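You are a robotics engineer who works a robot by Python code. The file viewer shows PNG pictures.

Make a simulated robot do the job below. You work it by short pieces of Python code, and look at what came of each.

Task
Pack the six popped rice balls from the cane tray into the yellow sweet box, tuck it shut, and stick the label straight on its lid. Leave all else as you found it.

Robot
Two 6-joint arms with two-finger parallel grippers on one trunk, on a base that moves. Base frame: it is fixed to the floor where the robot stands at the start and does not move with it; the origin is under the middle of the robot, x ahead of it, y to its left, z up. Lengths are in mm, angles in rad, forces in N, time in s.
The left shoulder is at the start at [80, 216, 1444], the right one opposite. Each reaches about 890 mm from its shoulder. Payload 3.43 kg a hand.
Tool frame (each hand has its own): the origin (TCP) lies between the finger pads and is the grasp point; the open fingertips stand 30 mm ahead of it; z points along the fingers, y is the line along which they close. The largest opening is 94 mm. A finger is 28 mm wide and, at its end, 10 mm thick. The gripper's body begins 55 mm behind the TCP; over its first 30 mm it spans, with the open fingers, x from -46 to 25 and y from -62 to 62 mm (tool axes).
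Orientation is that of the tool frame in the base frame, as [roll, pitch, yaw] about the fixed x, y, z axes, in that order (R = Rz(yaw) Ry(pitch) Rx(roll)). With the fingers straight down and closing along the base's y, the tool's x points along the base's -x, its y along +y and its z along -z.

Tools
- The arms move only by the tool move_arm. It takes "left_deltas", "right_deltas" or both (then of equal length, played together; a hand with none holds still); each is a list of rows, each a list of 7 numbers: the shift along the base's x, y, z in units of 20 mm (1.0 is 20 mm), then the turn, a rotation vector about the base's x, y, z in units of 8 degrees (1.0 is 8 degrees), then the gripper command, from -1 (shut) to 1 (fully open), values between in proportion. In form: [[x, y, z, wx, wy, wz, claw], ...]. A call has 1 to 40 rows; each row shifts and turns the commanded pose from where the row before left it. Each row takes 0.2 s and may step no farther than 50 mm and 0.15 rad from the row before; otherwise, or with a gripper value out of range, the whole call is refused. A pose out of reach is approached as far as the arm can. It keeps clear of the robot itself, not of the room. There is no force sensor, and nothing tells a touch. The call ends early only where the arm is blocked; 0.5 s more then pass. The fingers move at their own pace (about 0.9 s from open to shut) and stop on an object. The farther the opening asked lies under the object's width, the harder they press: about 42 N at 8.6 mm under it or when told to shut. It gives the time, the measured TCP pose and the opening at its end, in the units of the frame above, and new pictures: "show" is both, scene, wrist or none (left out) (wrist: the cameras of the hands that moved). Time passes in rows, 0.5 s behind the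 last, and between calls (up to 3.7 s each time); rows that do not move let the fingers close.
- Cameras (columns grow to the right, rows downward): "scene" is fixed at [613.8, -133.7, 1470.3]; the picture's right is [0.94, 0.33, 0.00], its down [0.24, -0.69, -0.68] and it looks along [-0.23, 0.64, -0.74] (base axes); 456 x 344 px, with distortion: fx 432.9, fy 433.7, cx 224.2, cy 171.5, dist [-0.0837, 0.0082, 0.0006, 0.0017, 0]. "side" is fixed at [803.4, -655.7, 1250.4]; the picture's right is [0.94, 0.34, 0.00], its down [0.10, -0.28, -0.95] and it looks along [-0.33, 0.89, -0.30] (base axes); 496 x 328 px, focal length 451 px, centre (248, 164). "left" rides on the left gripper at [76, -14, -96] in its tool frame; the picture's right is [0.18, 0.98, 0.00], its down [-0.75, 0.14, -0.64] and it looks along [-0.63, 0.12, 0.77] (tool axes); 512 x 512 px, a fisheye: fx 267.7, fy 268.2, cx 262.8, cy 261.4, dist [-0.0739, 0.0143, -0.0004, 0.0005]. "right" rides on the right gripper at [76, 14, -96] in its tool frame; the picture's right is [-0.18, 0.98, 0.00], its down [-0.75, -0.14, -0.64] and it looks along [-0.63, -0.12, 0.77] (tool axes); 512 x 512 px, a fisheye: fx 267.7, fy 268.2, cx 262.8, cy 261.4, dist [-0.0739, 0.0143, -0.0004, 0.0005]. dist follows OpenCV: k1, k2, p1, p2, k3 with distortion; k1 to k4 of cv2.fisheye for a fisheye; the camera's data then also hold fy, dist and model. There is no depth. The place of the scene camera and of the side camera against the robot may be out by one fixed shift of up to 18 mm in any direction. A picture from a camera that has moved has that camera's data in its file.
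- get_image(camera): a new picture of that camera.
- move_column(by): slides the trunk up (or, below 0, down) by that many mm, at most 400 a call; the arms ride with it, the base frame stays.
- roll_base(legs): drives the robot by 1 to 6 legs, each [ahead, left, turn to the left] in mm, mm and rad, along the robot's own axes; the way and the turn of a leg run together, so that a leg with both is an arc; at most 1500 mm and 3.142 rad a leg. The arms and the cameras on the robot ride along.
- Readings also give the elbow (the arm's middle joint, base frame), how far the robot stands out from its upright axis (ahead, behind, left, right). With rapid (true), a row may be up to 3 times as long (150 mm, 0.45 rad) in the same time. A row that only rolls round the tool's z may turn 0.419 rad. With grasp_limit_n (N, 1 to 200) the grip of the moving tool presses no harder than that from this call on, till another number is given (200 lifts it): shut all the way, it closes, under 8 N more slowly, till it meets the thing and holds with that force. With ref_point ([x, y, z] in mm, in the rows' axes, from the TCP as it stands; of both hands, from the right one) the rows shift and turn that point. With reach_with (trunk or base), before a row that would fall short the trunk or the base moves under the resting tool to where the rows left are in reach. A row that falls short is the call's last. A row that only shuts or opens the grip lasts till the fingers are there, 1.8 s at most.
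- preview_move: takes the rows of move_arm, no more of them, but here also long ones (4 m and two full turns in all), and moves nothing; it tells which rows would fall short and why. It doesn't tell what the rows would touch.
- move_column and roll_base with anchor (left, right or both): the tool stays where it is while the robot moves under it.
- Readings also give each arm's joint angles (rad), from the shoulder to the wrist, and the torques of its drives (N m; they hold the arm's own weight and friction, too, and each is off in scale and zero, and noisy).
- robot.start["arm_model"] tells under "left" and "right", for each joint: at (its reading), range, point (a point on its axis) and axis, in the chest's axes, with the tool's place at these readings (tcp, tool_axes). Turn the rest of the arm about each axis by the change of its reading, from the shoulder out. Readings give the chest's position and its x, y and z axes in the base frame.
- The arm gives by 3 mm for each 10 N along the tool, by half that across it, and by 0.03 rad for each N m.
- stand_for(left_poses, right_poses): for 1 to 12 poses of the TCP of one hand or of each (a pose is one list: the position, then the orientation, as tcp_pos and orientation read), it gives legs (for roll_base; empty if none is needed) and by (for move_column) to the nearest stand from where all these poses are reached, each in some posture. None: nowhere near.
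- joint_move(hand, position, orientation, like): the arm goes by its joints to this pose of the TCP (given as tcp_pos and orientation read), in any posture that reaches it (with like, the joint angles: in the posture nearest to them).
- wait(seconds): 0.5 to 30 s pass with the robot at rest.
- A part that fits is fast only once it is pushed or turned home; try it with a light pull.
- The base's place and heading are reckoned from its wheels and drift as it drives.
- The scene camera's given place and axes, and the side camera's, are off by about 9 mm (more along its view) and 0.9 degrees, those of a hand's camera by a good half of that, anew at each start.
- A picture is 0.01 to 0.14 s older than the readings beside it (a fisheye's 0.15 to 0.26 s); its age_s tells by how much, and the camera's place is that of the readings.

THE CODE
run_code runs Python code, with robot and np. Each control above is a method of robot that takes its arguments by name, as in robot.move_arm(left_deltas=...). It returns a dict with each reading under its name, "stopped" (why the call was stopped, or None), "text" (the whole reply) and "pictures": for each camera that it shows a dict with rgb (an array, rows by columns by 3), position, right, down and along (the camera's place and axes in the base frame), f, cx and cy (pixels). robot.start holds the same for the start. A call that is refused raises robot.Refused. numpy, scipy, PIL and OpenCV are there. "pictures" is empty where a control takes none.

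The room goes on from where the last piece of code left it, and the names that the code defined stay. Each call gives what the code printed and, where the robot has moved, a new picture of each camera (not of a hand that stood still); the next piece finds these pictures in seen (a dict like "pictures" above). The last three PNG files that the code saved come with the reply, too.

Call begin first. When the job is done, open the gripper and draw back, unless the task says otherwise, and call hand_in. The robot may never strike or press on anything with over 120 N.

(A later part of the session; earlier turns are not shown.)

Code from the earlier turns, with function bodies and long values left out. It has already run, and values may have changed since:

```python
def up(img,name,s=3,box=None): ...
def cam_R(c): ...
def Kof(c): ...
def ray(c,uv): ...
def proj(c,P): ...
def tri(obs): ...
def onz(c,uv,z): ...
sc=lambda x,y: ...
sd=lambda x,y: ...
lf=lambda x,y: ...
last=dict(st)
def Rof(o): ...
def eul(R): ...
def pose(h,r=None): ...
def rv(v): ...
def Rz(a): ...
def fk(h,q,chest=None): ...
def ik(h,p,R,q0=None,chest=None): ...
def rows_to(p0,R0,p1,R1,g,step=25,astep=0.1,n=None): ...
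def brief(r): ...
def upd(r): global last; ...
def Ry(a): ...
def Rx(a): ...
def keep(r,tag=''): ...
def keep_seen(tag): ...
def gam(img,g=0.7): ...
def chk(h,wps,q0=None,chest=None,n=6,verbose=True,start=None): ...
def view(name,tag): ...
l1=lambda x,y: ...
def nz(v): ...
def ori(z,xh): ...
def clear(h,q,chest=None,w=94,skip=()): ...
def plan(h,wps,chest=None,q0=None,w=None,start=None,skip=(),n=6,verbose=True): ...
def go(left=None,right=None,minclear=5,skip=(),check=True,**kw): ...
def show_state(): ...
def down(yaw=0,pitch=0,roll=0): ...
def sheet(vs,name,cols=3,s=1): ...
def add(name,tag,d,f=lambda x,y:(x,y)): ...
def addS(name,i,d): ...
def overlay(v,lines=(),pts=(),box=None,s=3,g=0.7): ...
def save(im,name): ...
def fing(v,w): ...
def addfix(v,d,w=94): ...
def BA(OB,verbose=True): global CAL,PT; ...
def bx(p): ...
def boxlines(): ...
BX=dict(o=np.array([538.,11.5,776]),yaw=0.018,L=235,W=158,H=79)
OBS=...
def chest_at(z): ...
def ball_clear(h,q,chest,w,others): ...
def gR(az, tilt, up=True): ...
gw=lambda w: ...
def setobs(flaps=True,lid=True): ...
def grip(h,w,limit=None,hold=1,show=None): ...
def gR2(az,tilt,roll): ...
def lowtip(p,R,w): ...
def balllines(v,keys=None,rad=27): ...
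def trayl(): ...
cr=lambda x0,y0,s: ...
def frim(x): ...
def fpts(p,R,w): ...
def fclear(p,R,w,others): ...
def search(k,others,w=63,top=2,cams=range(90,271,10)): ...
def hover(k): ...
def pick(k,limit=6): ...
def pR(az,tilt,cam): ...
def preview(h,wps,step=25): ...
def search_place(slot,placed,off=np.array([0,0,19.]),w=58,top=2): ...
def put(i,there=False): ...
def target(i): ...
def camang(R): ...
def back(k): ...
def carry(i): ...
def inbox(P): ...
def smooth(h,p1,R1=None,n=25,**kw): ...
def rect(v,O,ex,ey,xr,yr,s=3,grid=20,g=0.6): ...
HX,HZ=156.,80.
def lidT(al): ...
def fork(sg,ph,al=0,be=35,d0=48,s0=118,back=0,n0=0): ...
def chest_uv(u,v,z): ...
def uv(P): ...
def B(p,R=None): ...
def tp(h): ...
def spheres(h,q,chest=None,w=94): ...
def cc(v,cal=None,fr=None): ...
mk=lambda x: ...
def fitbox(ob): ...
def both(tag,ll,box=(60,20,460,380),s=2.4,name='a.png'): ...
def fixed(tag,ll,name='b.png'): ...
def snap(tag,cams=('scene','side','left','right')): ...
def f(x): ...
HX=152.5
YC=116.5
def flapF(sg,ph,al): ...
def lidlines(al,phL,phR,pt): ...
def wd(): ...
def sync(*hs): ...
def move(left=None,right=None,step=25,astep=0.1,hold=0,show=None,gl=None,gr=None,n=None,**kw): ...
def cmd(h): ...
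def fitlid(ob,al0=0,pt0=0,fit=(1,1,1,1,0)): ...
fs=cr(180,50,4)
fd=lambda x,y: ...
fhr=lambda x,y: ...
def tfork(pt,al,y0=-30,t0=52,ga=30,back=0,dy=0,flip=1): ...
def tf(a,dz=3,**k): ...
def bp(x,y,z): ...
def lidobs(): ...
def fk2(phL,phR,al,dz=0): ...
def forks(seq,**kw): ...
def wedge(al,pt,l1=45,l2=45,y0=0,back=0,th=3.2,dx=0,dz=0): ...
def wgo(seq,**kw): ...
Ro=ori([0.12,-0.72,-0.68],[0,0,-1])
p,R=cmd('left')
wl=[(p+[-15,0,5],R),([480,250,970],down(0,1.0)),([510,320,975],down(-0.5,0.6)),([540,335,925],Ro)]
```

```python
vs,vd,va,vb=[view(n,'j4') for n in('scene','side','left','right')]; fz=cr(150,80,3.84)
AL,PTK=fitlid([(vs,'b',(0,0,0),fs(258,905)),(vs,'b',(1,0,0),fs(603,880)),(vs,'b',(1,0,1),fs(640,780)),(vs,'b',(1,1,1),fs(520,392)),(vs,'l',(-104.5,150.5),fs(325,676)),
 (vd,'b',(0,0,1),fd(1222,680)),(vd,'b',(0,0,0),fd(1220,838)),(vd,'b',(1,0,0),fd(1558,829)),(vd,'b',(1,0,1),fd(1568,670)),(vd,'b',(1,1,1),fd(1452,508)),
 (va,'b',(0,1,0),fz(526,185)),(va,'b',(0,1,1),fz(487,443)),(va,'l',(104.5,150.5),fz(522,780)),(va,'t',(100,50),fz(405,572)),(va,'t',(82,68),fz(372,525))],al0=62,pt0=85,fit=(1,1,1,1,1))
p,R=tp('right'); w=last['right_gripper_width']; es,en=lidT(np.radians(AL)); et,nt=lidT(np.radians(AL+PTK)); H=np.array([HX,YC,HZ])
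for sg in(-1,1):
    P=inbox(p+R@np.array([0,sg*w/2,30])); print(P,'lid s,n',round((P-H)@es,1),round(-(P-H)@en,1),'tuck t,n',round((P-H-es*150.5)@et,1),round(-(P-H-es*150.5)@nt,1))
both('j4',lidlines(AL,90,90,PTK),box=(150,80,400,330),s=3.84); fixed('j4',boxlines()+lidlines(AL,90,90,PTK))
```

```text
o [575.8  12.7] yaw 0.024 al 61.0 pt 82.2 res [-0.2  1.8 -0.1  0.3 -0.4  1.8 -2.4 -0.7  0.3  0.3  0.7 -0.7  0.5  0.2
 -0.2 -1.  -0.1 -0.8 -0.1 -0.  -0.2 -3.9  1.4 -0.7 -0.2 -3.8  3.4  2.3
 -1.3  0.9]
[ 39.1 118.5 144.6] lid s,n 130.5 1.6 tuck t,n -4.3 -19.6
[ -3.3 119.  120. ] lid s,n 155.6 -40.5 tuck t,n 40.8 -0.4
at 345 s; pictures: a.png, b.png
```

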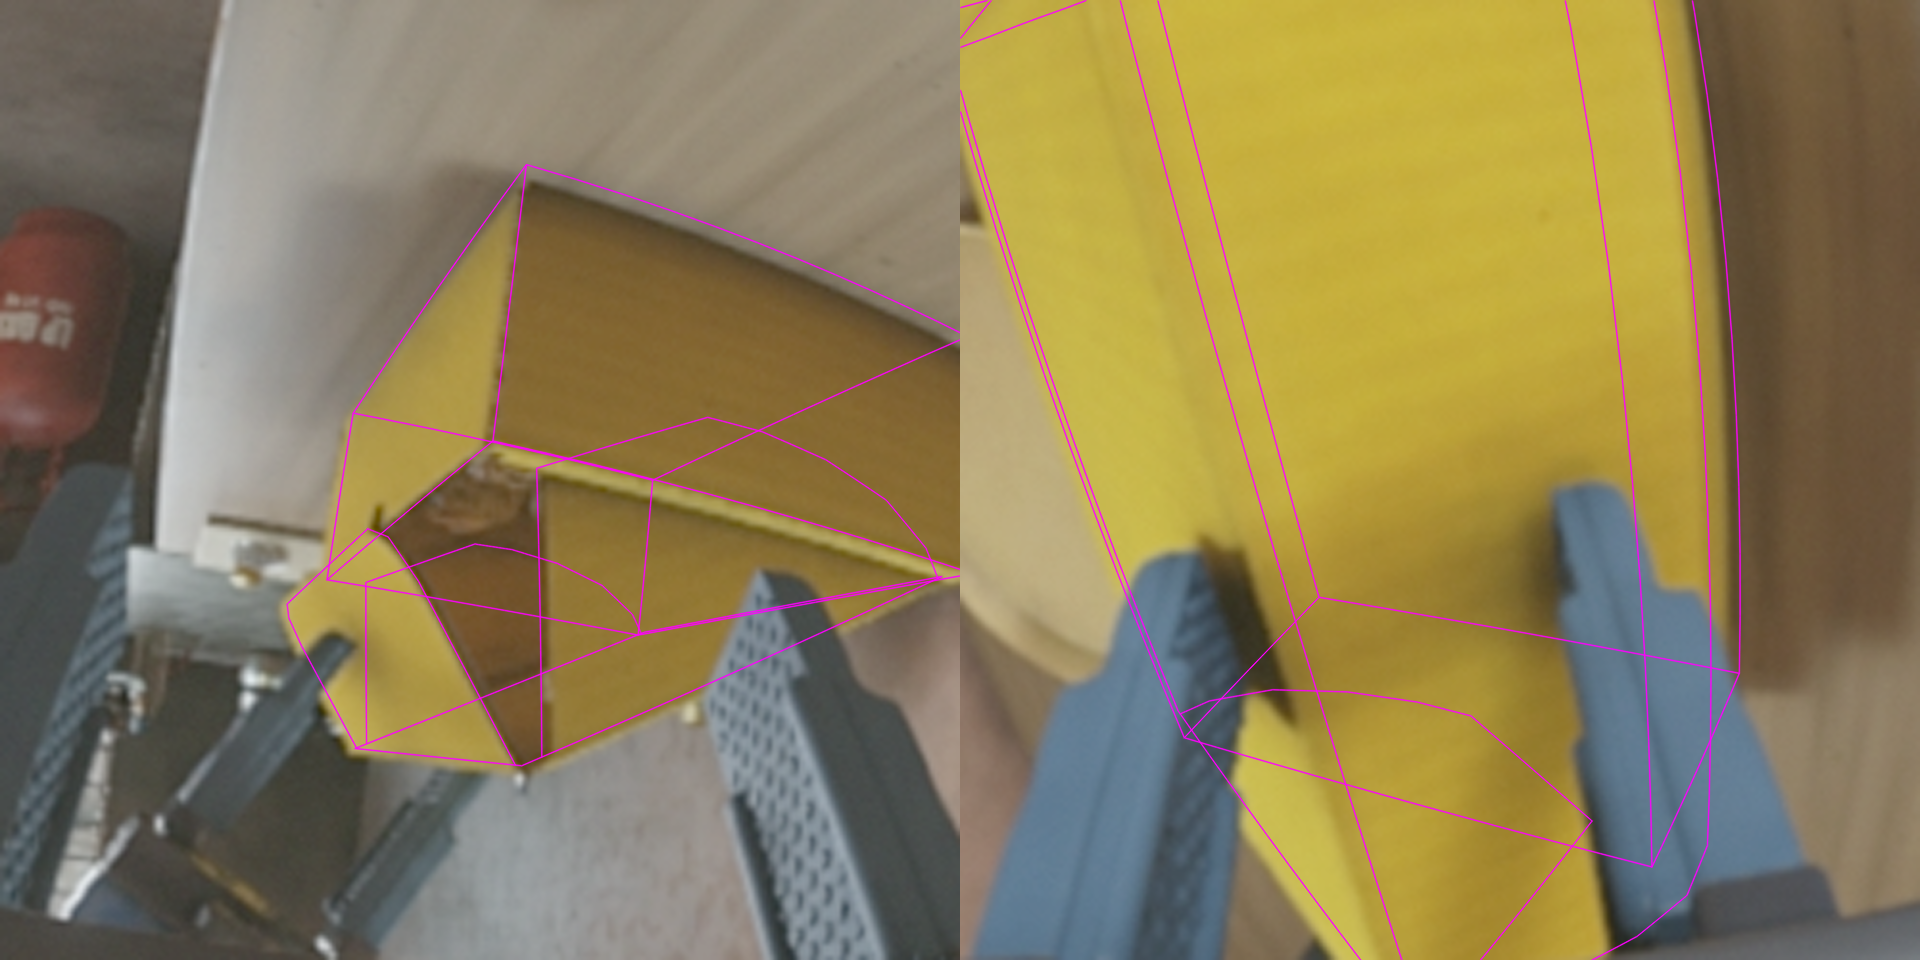

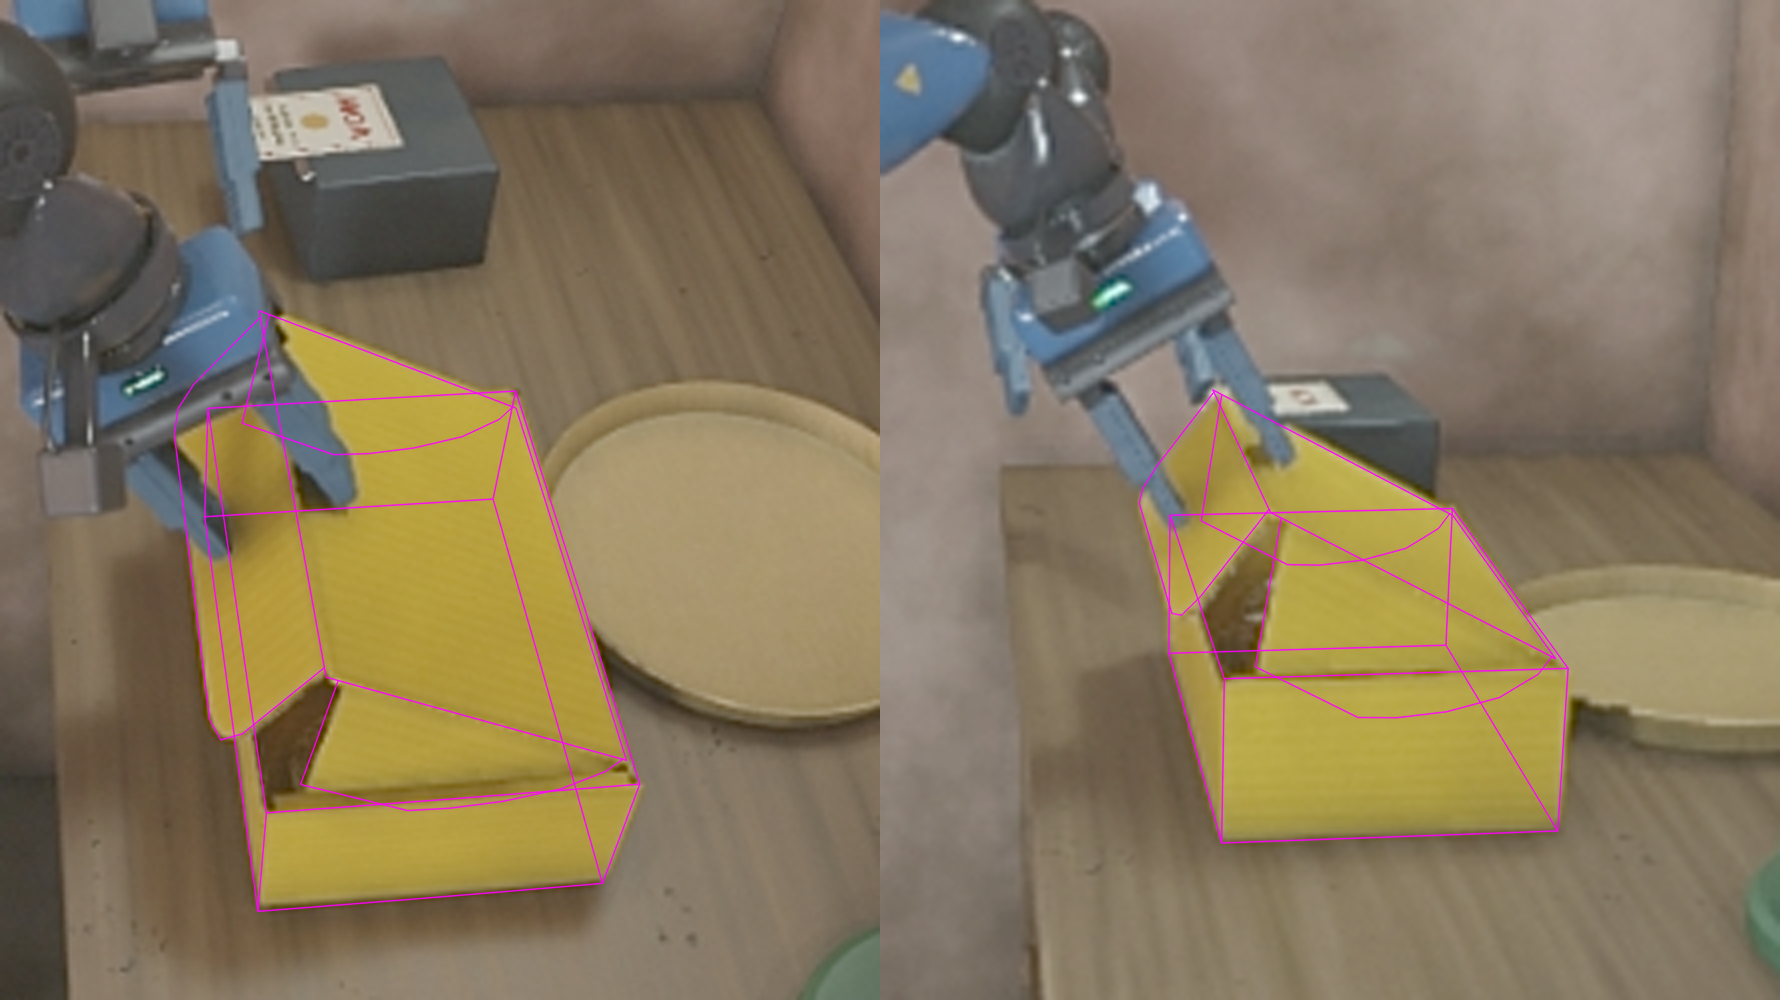

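```python
setobs(flaps=False,lid=False)
def hood(al):
    for k in list(OBS):
        if k.startswith('hood'): OBS.pop(k)
    for i,(a,b) in enumerate([(0,30),(30,60),(60,95),(95,170)]):
        OBS[f'hood{i}']=(bx((152-b,8,80))-[3,0,0],bx((152-a,225,84+min(b,150*np.sin(np.radians(al)))/np.tan(np.radians(al))))+[3,0,0])
hood(57); OBS['tray']=([750,90,777],[960,310,798])
Rb_=ori([0.08,-0.5,-0.86],[-0.9,0.35,0])
def finger_pts(p,R):
    P=[(x,y,z) for x in(-14,14) for z in np.arange(30,-45,-2.) for y in((-10,10) if z>8 else (-17,17))]
    return p+np.array(P)@R.T
def stop_pose(gap,y=140,z=866):
    p=bp(175,y,z); P=np.array([inbox(q) for q in finger_pts(p,Rb_)]); P=P[P[:,2]<83]
    return p+Rz(BX['yaw'])[:,0]*(155+gap-P[:,0].min()),Rb_
ps,_=stop_pose(8); print(ps)
ch=(np.array(last['chest position'])*[1,1,0]+[0,0,1310],np.array(last['chest axes']).T)
w1=([640,320,935],ori([0.4,-0.4,-0.82],[-0.8,0.5,0]))
plan('left',[w1],w=1)
for h,x in(('left',w1),('right',tp('right'))): q,e=ik(h,*B(*x),chest=ch); print(h,np.round(q,2).tolist(),round(e,1))
plan('left',[w1,([ps[0],270,925],Rb_),(ps-Rb_[:,2]*45,Rb_),(ps,Rb_)],start=w1,chest=ch,w=1);
```

```text
[751.3 156.9 866. ]
left 0 [0.12, 0.16, 0.0, 1.5, 0.49, -1.3, -0.69] [('finger/hood2', 57), ('finger/hood3', 59), ('finger/hood1', 61)]
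ik err 0.0
left [0.12, 0.25, 0.0, 1.88, 0.47, -1.71, -0.48] 0.0
right [-0.58, 0.19, 0.0, 1.99, -0.28, -1.72, -1.1] 0.0
left 0 [0.12, 0.25, 0.0, 1.88, 0.47, -1.71, -0.48] [('finger/hood2', 57), ('finger/hood1', 61), ('finger/hood3', 62)]
left 1 [0.03, 0.74, 0.0, 1.06, 0.53, -1.71, -0.25] [('finger/hood0', 29), ('finger/hood1', 30), ('finger/bback', 42)]
left 2 [-0.12, 0.73, 0.0, 1.01, 0.51, -1.58, -0.15] [('finger/hood0', 10), ('finger/bback', 20), ('cam/hood3', 26)]
left 3 [-0.16, 0.76, 0.0, 0.83, 0.51, -1.43, -0.19] [('cam/hood2', -2), ('finger/bback', 3), ('finger/hood0', 5)]
ik err 0.0
at 345 s; pictures: none, as the robot has not moved
```

```python
def lidclear(h,q,al,chest=None,w=1):
    es,en=lidT(np.radians(al)); H=np.array([HX,YC,HZ+2]); out={}
    for n,p,r in spheres(h,q,chest,w):
        P=inbox(p)-H; c=es*np.clip(P@es,0,152)+np.array([0,np.clip(P[1],-107,107),0]); out[n]=min(out.get(n,1e9),round(np.linalg.norm(P-c)-r-2))
    return out
for camx in([-1,0,0],[-0.9,0.35,0],[-0.7,0.6,0],[-0.4,0.8,0]):
    Rb_=ori([0.03,-0.5,-0.86],camx); ps,_=stop_pose(0,z=866); q,e=ik('left',*B(ps,Rb_),chest=ch); print(camx,ps,round(e,1),np.round(q,2).tolist(),lidclear('left',q,55,ch))
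```

```text
[-1, 0, 0] [741.4 156.7 866. ] 0.0 [-0.16, 0.76, 0.0, 0.83, 0.52, -1.48, 0.14] {'upper': 170, 'fore': 66, 'wrist': 63, 'body': 21, 'cam': 21, 'finger': 1}
[-0.9, 0.35, 0] [743.8 156.7 866. ] 0.0 [-0.16, 0.77, 0.0, 0.81, 0.52, -1.48, -0.19] {'upper': 170, 'fore': 68, 'wrist': 65, 'body': 32, 'cam': 11, 'finger': 3}
[-0.7, 0.6, 0] [744.4 156.8 866. ] 0.0 [-0.16, 0.78, 0.0, 0.8, 0.52, -1.47, -0.51] {'upper': 170, 'fore': 68, 'wrist': 65, 'body': 39, 'cam': 7, 'finger': 2}
[-0.4, 0.8, 0] [748.9 156.9 866. ] 0.0 [-0.16, 0.8, 0.0, 0.76, 0.52, -1.46, -0.94] {'upper': 170, 'fore': 71, 'wrist': 67, 'body': 29, 'cam': 18, 'finger': 8}
at 345 s; pictures: none, as the robot has not moved
```

```python
Rb_=ori([0.02,-0.5,-0.86],[-1,0,0]); ps,_=stop_pose(7)
go(left=w1,gl=-1,hold=1,grasp_limit_n=20)
before=tp('right')[0]; r=upd(robot.move_column(by=-152,anchor='both')); print(r['stopped'],tp('right')[0]-before); sync()
go(left=[([ps[0],275,930],Rb_),(ps-Rb_[:,2]*50,Rb_)],check=False,step=20)
go(left=(ps,Rb_),check=False,step=10,hold=1); snap('k1'); show_state()
both('k1',lidlines(AL,90,90,PTK),box=(60,0,460,360)); fixed('k1',boxlines()+lidlines(AL,90,90,PTK))
```

```text
None [-0.5 -0.1  1.5]
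left [747.6 156.4 865.8] z [0.02, -0.5, -0.86] x [-1.0, -0.01, -0.02] w 0.1 q [-0.16, 0.8, 0.0, 0.74, 0.52, -1.45, 0.11]
right [576.1 131.9 935.3] z [0.5, 0.01, -0.86] x [0.01, -1.0, 0.0] w 49.0 q [-0.58, 0.18, 0.0, 1.98, -0.28, -1.71, -1.1]
chest [  68.9  132.8 1311.9] t 354.8
at 355 s; pictures: scene, left, side, a.png, b.png
```

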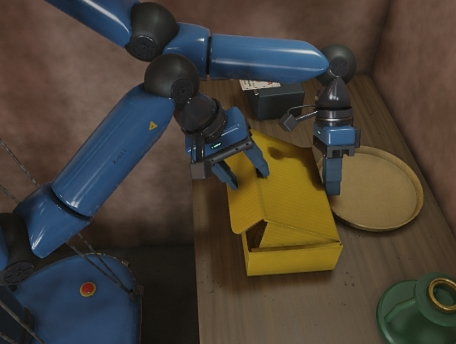

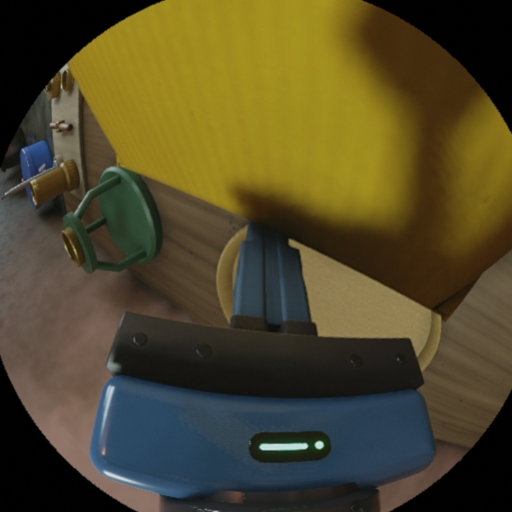

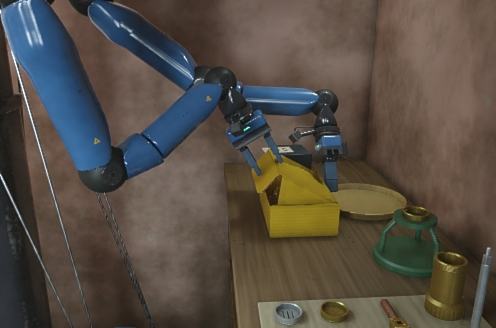

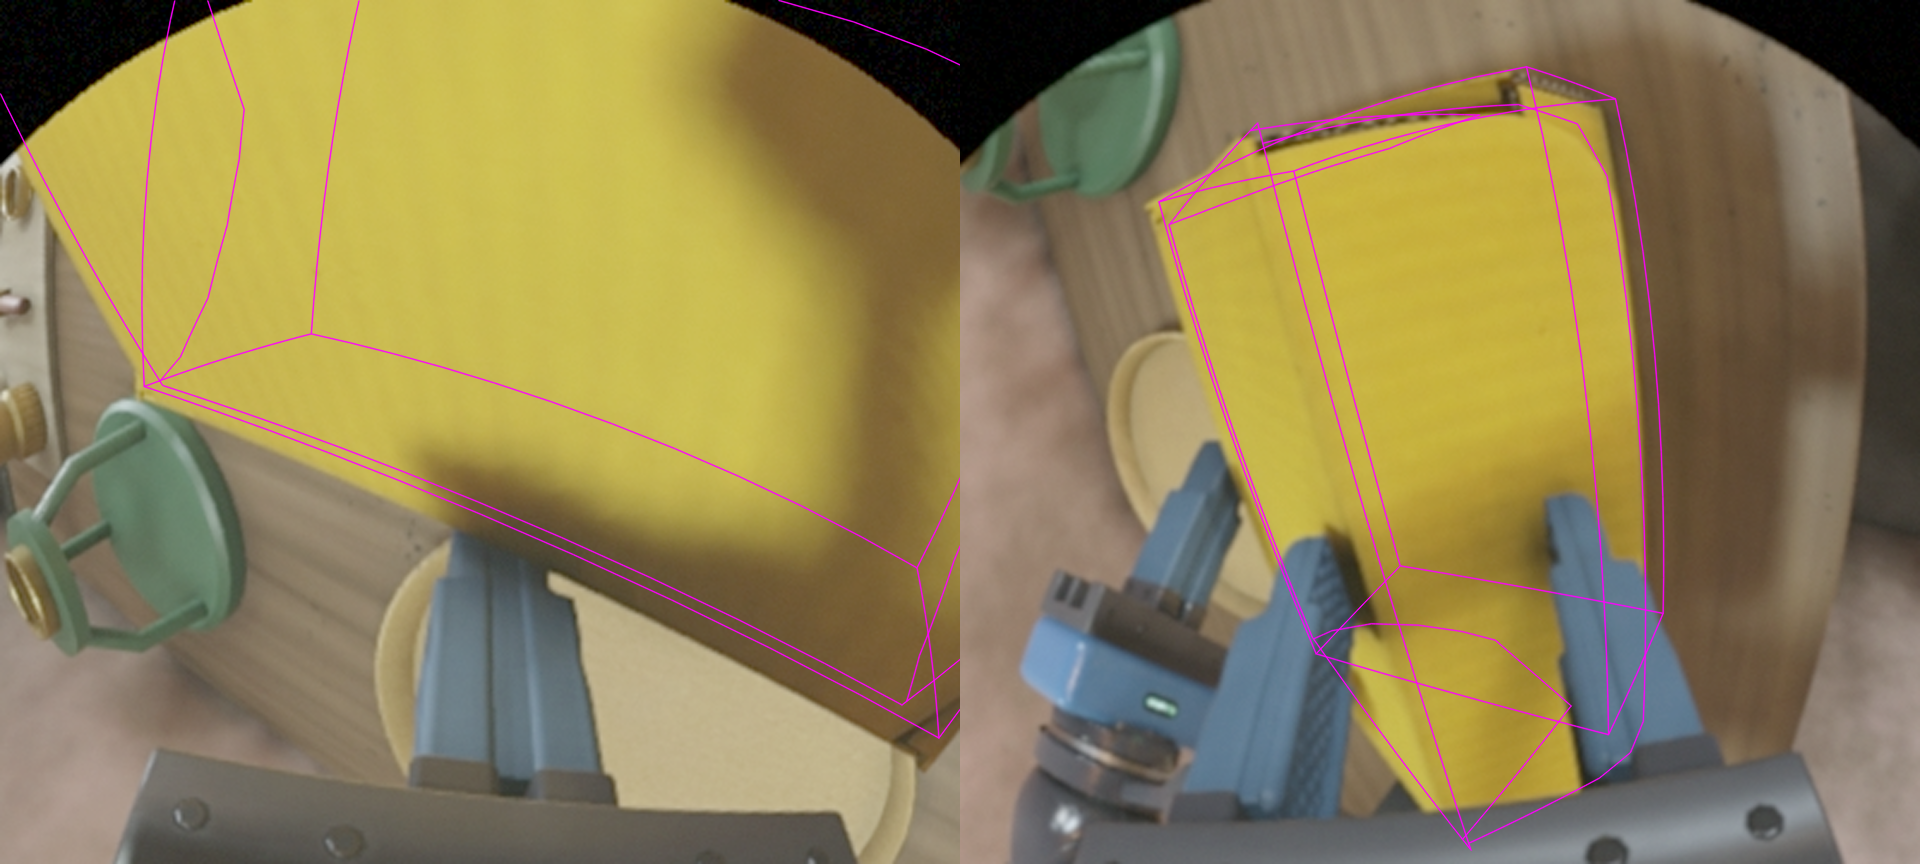

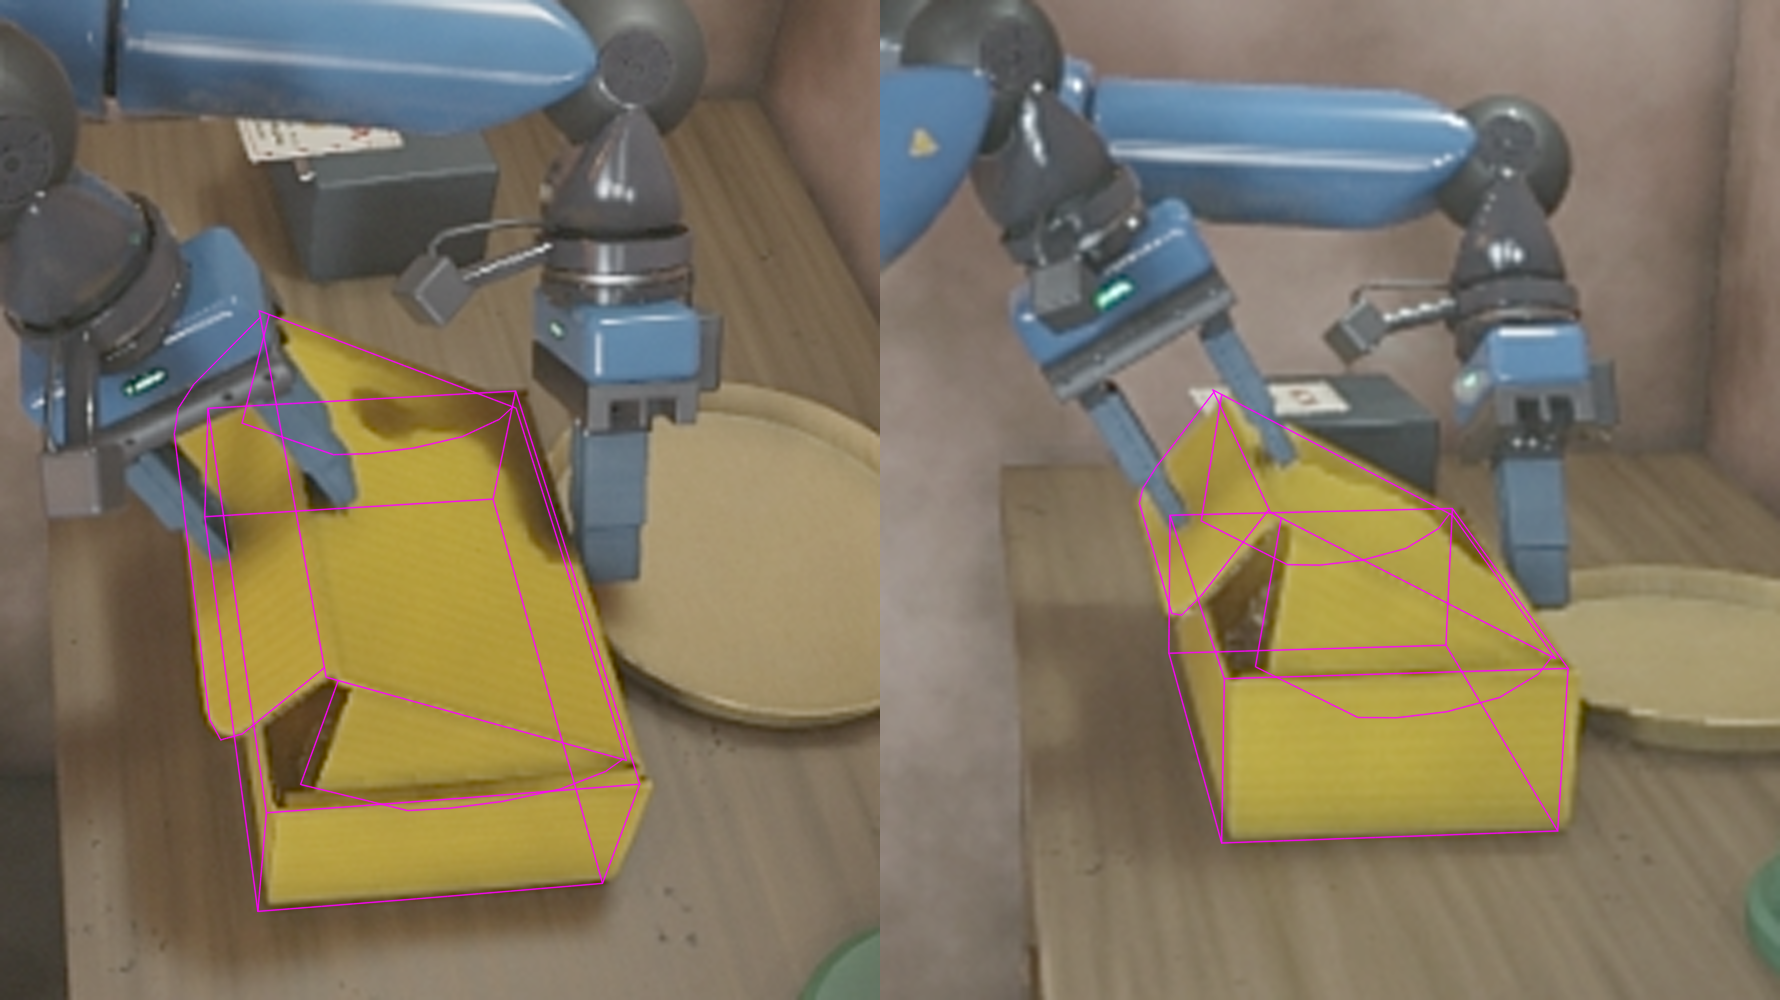

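```python
ex=Rz(BX['yaw'])[:,0]; p,R=cmd('left')
go(left=(p-ex*17,R),check=False,step=2.5,hold=1); snap('k2'); show_state()
BX['o']=np.array([566.,12.7,776])
both('k2',lidlines(60,90,90,97),box=(60,0,460,360)); fixed('k2',boxlines()+lidlines(60,90,90,97))
```

```text
off cmd left [2.  1.5 0.5] [ 0.  -0.  -0.1]
left [733.5 157.9 866.5] z [0.02, -0.5, -0.86] x [-1.0, -0.01, -0.02] w 0.1 q [-0.16, 0.74, 0.0, 0.87, 0.52, -1.5, 0.14]
right [575.5 131.9 935.1] z [0.5, 0.01, -0.87] x [0.02, -1.0, 0.0] w 49.0 q [-0.58, 0.19, 0.0, 1.98, -0.28, -1.71, -1.1]
chest [  69.1  132.7 1311.9] t 356.5
at 357 s; pictures: scene, left, side, a.png, b.png
```

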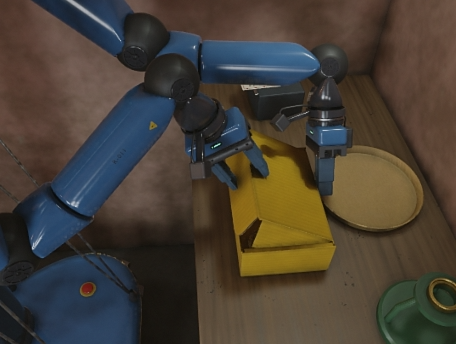

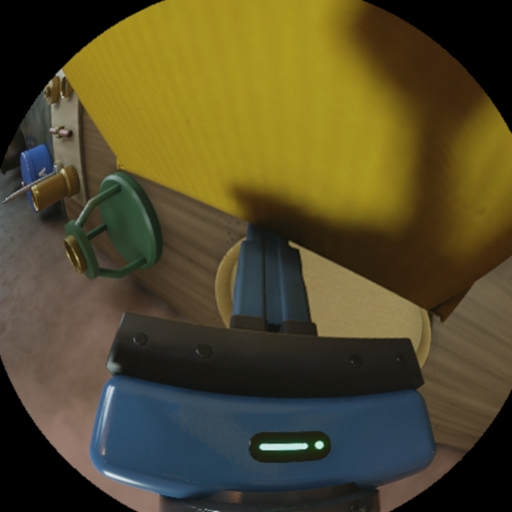

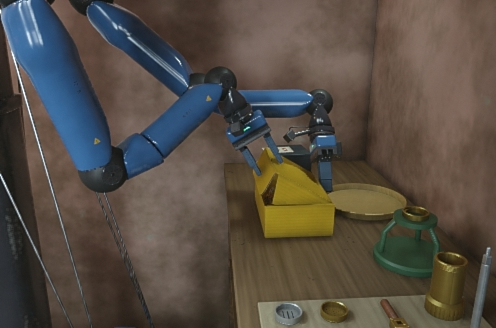

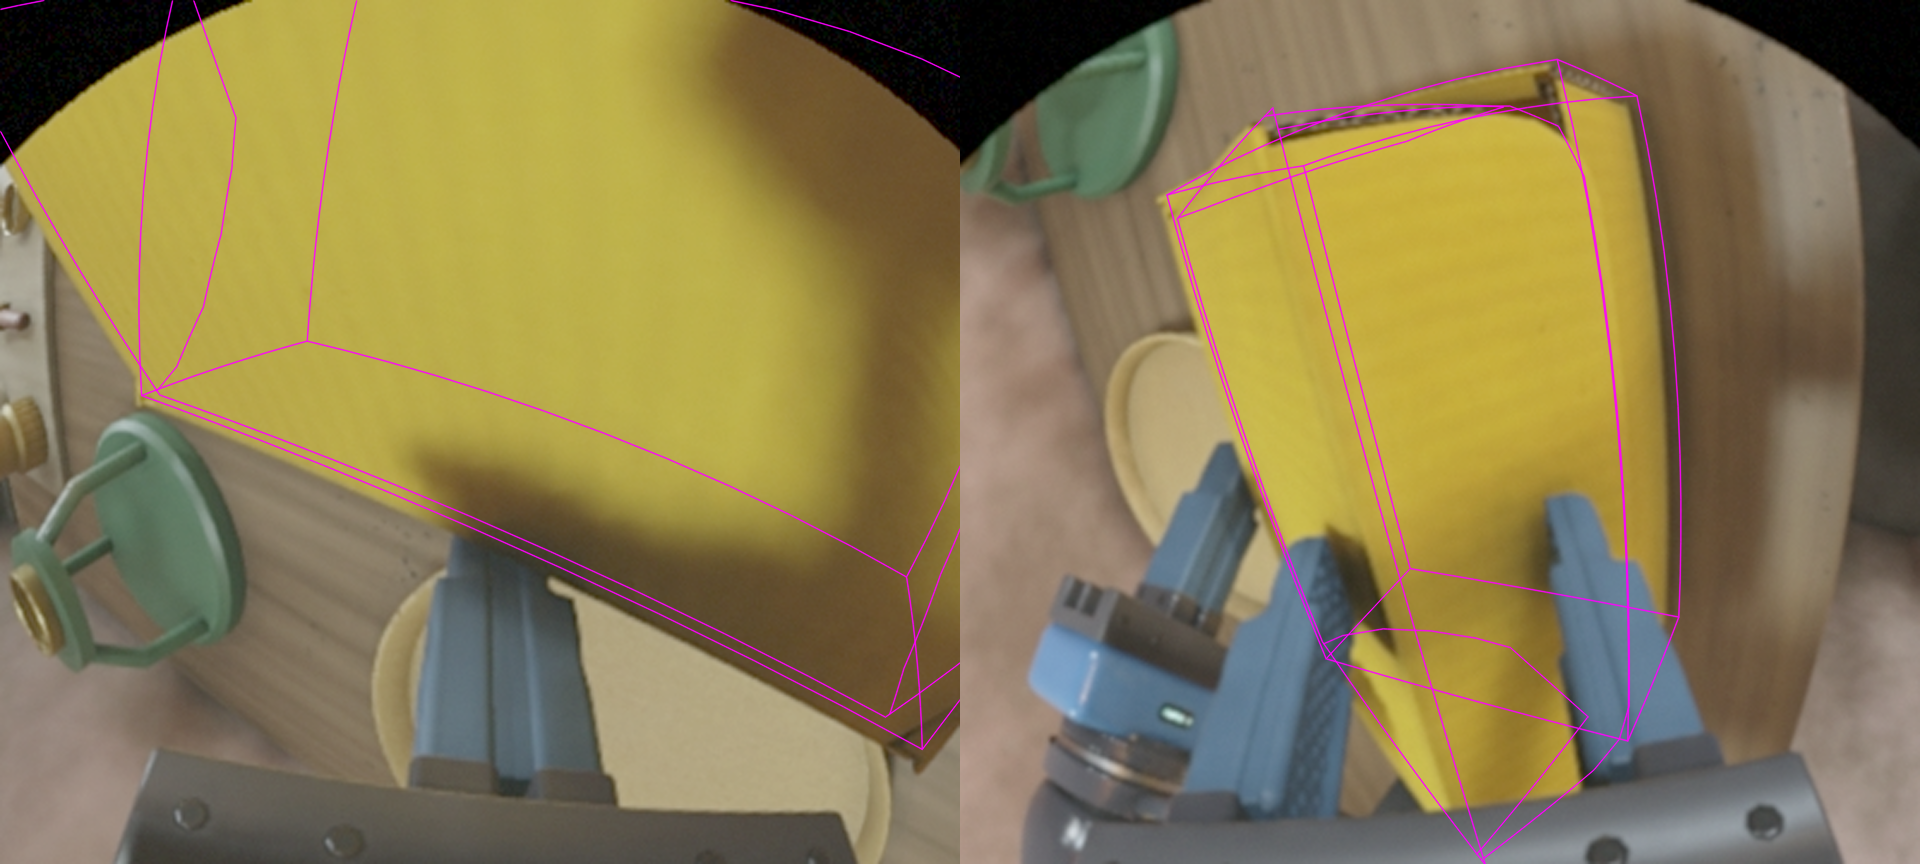

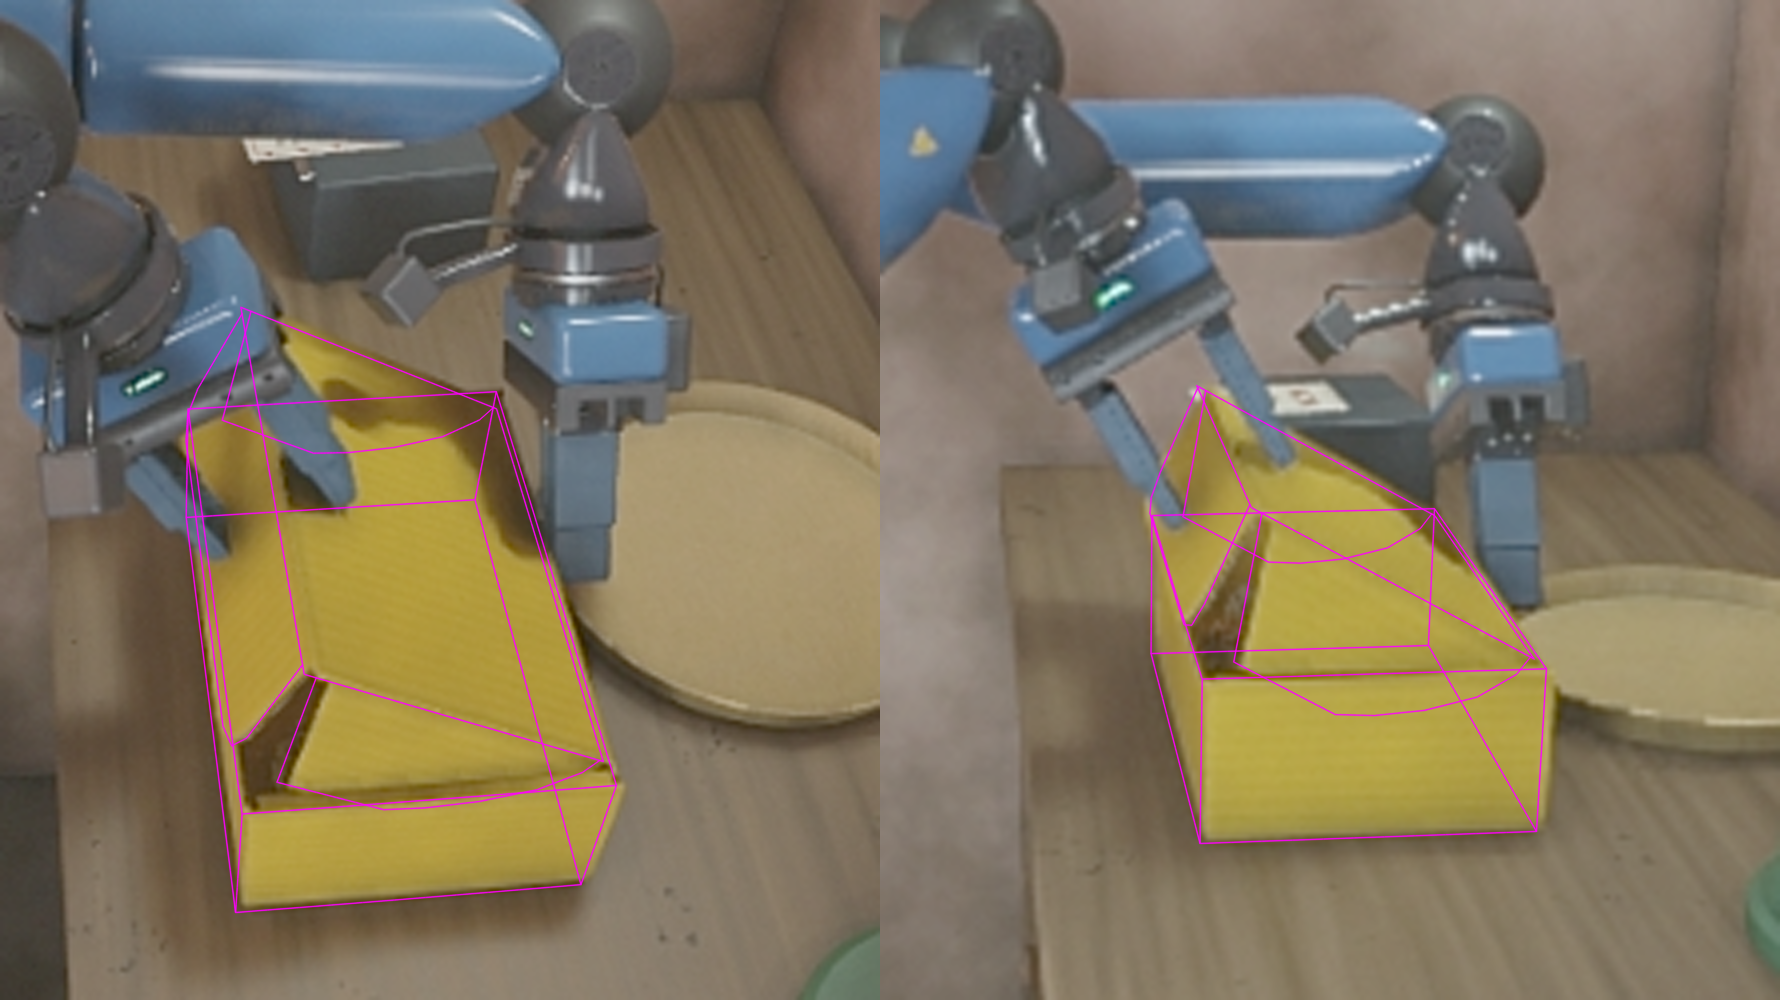

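```python
show_state(); print(BX)
snap('r0')
both('r0',boxlines()+lidlines(61,90,90,96))
fixed('r0',boxlines()+lidlines(61,90,90,96))
```

```text
left [733.5 157.9 866.5] z [0.02, -0.5, -0.86] x [-1.0, -0.01, -0.02] w 0.1 q [-0.16, 0.74, 0.0, 0.87, 0.52, -1.5, 0.14]
right [575.5 131.9 935.1] z [0.5, 0.01, -0.87] x [0.02, -1.0, 0.0] w 49.0 q [-0.58, 0.19, 0.0, 1.98, -0.28, -1.71, -1.1]
chest [  69.1  132.7 1311.9] t 356.5
{'o': array([566. ,  12.7, 776. ]), 'yaw': np.float64(0.024103277942949194), 'L': 233, 'W': 155, 'H': 80}
at 357 s; pictures: a.png, b.png
```

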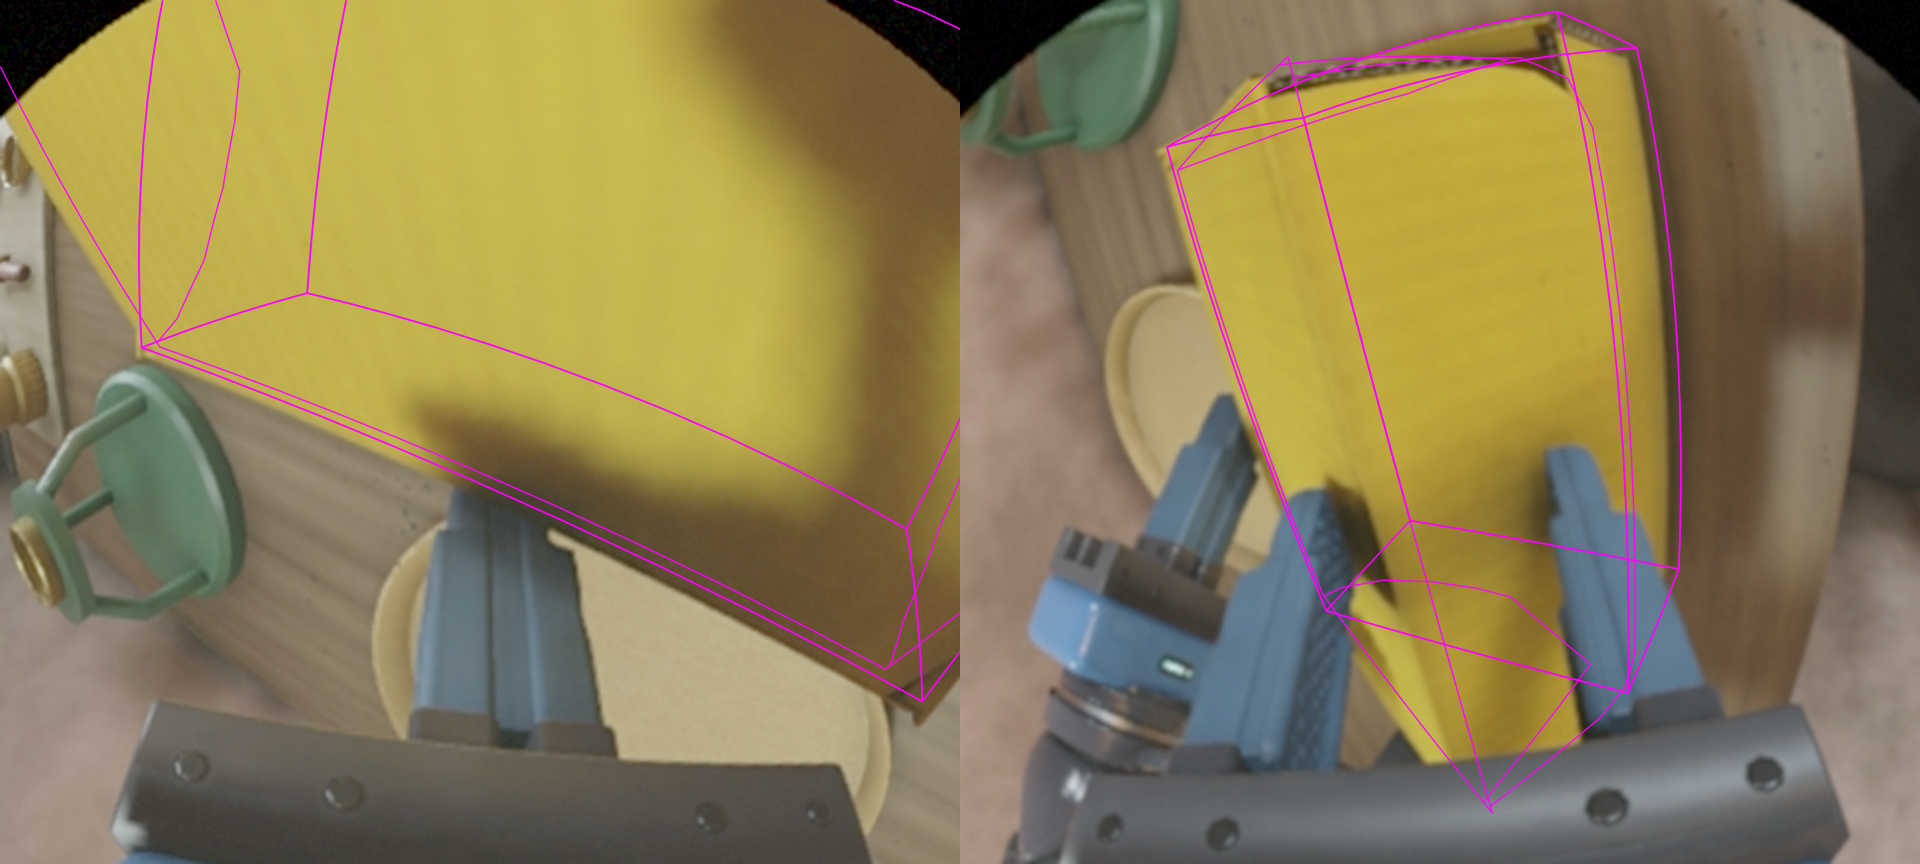

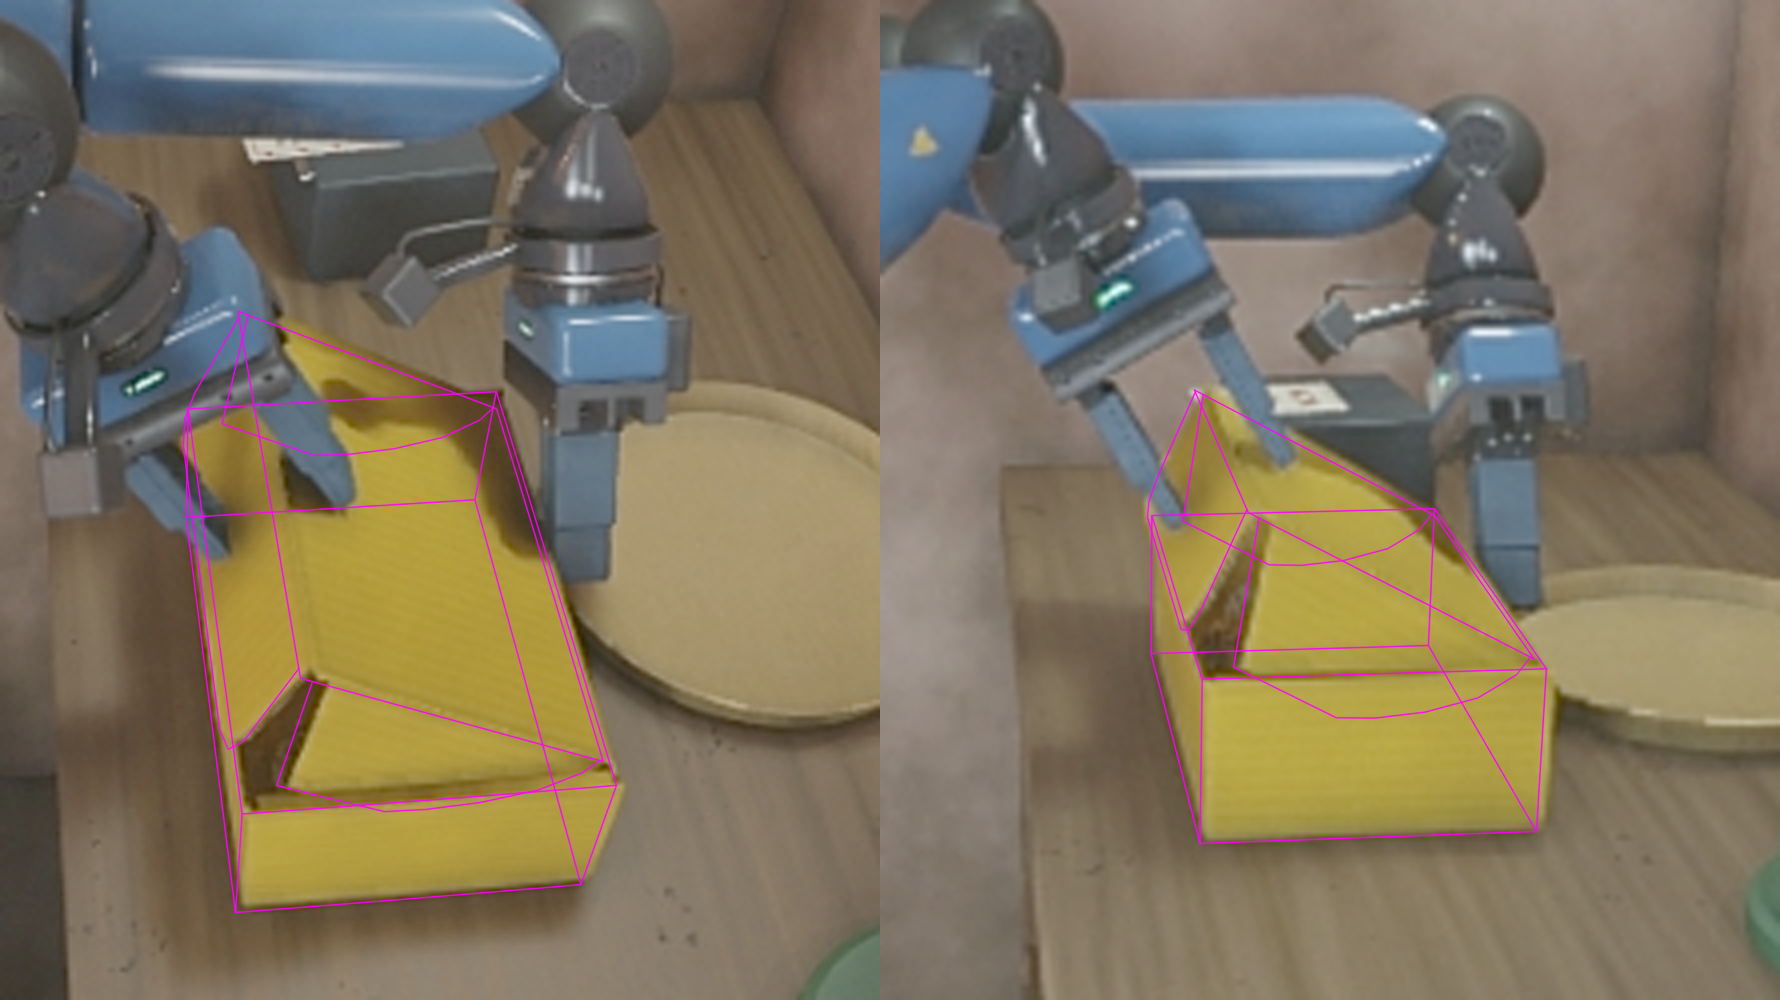

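```python
ex=Rz(BX['yaw'])[:,0]
p,R=cmd('left')
r=go(left=(p-ex*12,R),check=False,step=4,hold=1)
show_state()
BX['o']=np.array([556.,12.5,776])
snap('r1')
both('r1',lidlines(58,90,90,108))
fixed('r1',boxlines()+lidlines(58,90,90,108))
```

```text
left [721.  156.6 864.9] z [0.02, -0.5, -0.86] x [-1.0, -0.01, -0.02] w 0.1 q [-0.16, 0.68, 0.0, 0.97, 0.52, -1.54, 0.17]
right [575.5 131.9 935.1] z [0.5, 0.01, -0.87] x [0.02, -1.0, 0.0] w 49.1 q [-0.58, 0.19, 0.0, 1.98, -0.28, -1.72, -1.1]
chest [  69.3  132.8 1311.9] t 357.6
at 358 s; pictures: scene, left, side, a.png, b.png
```

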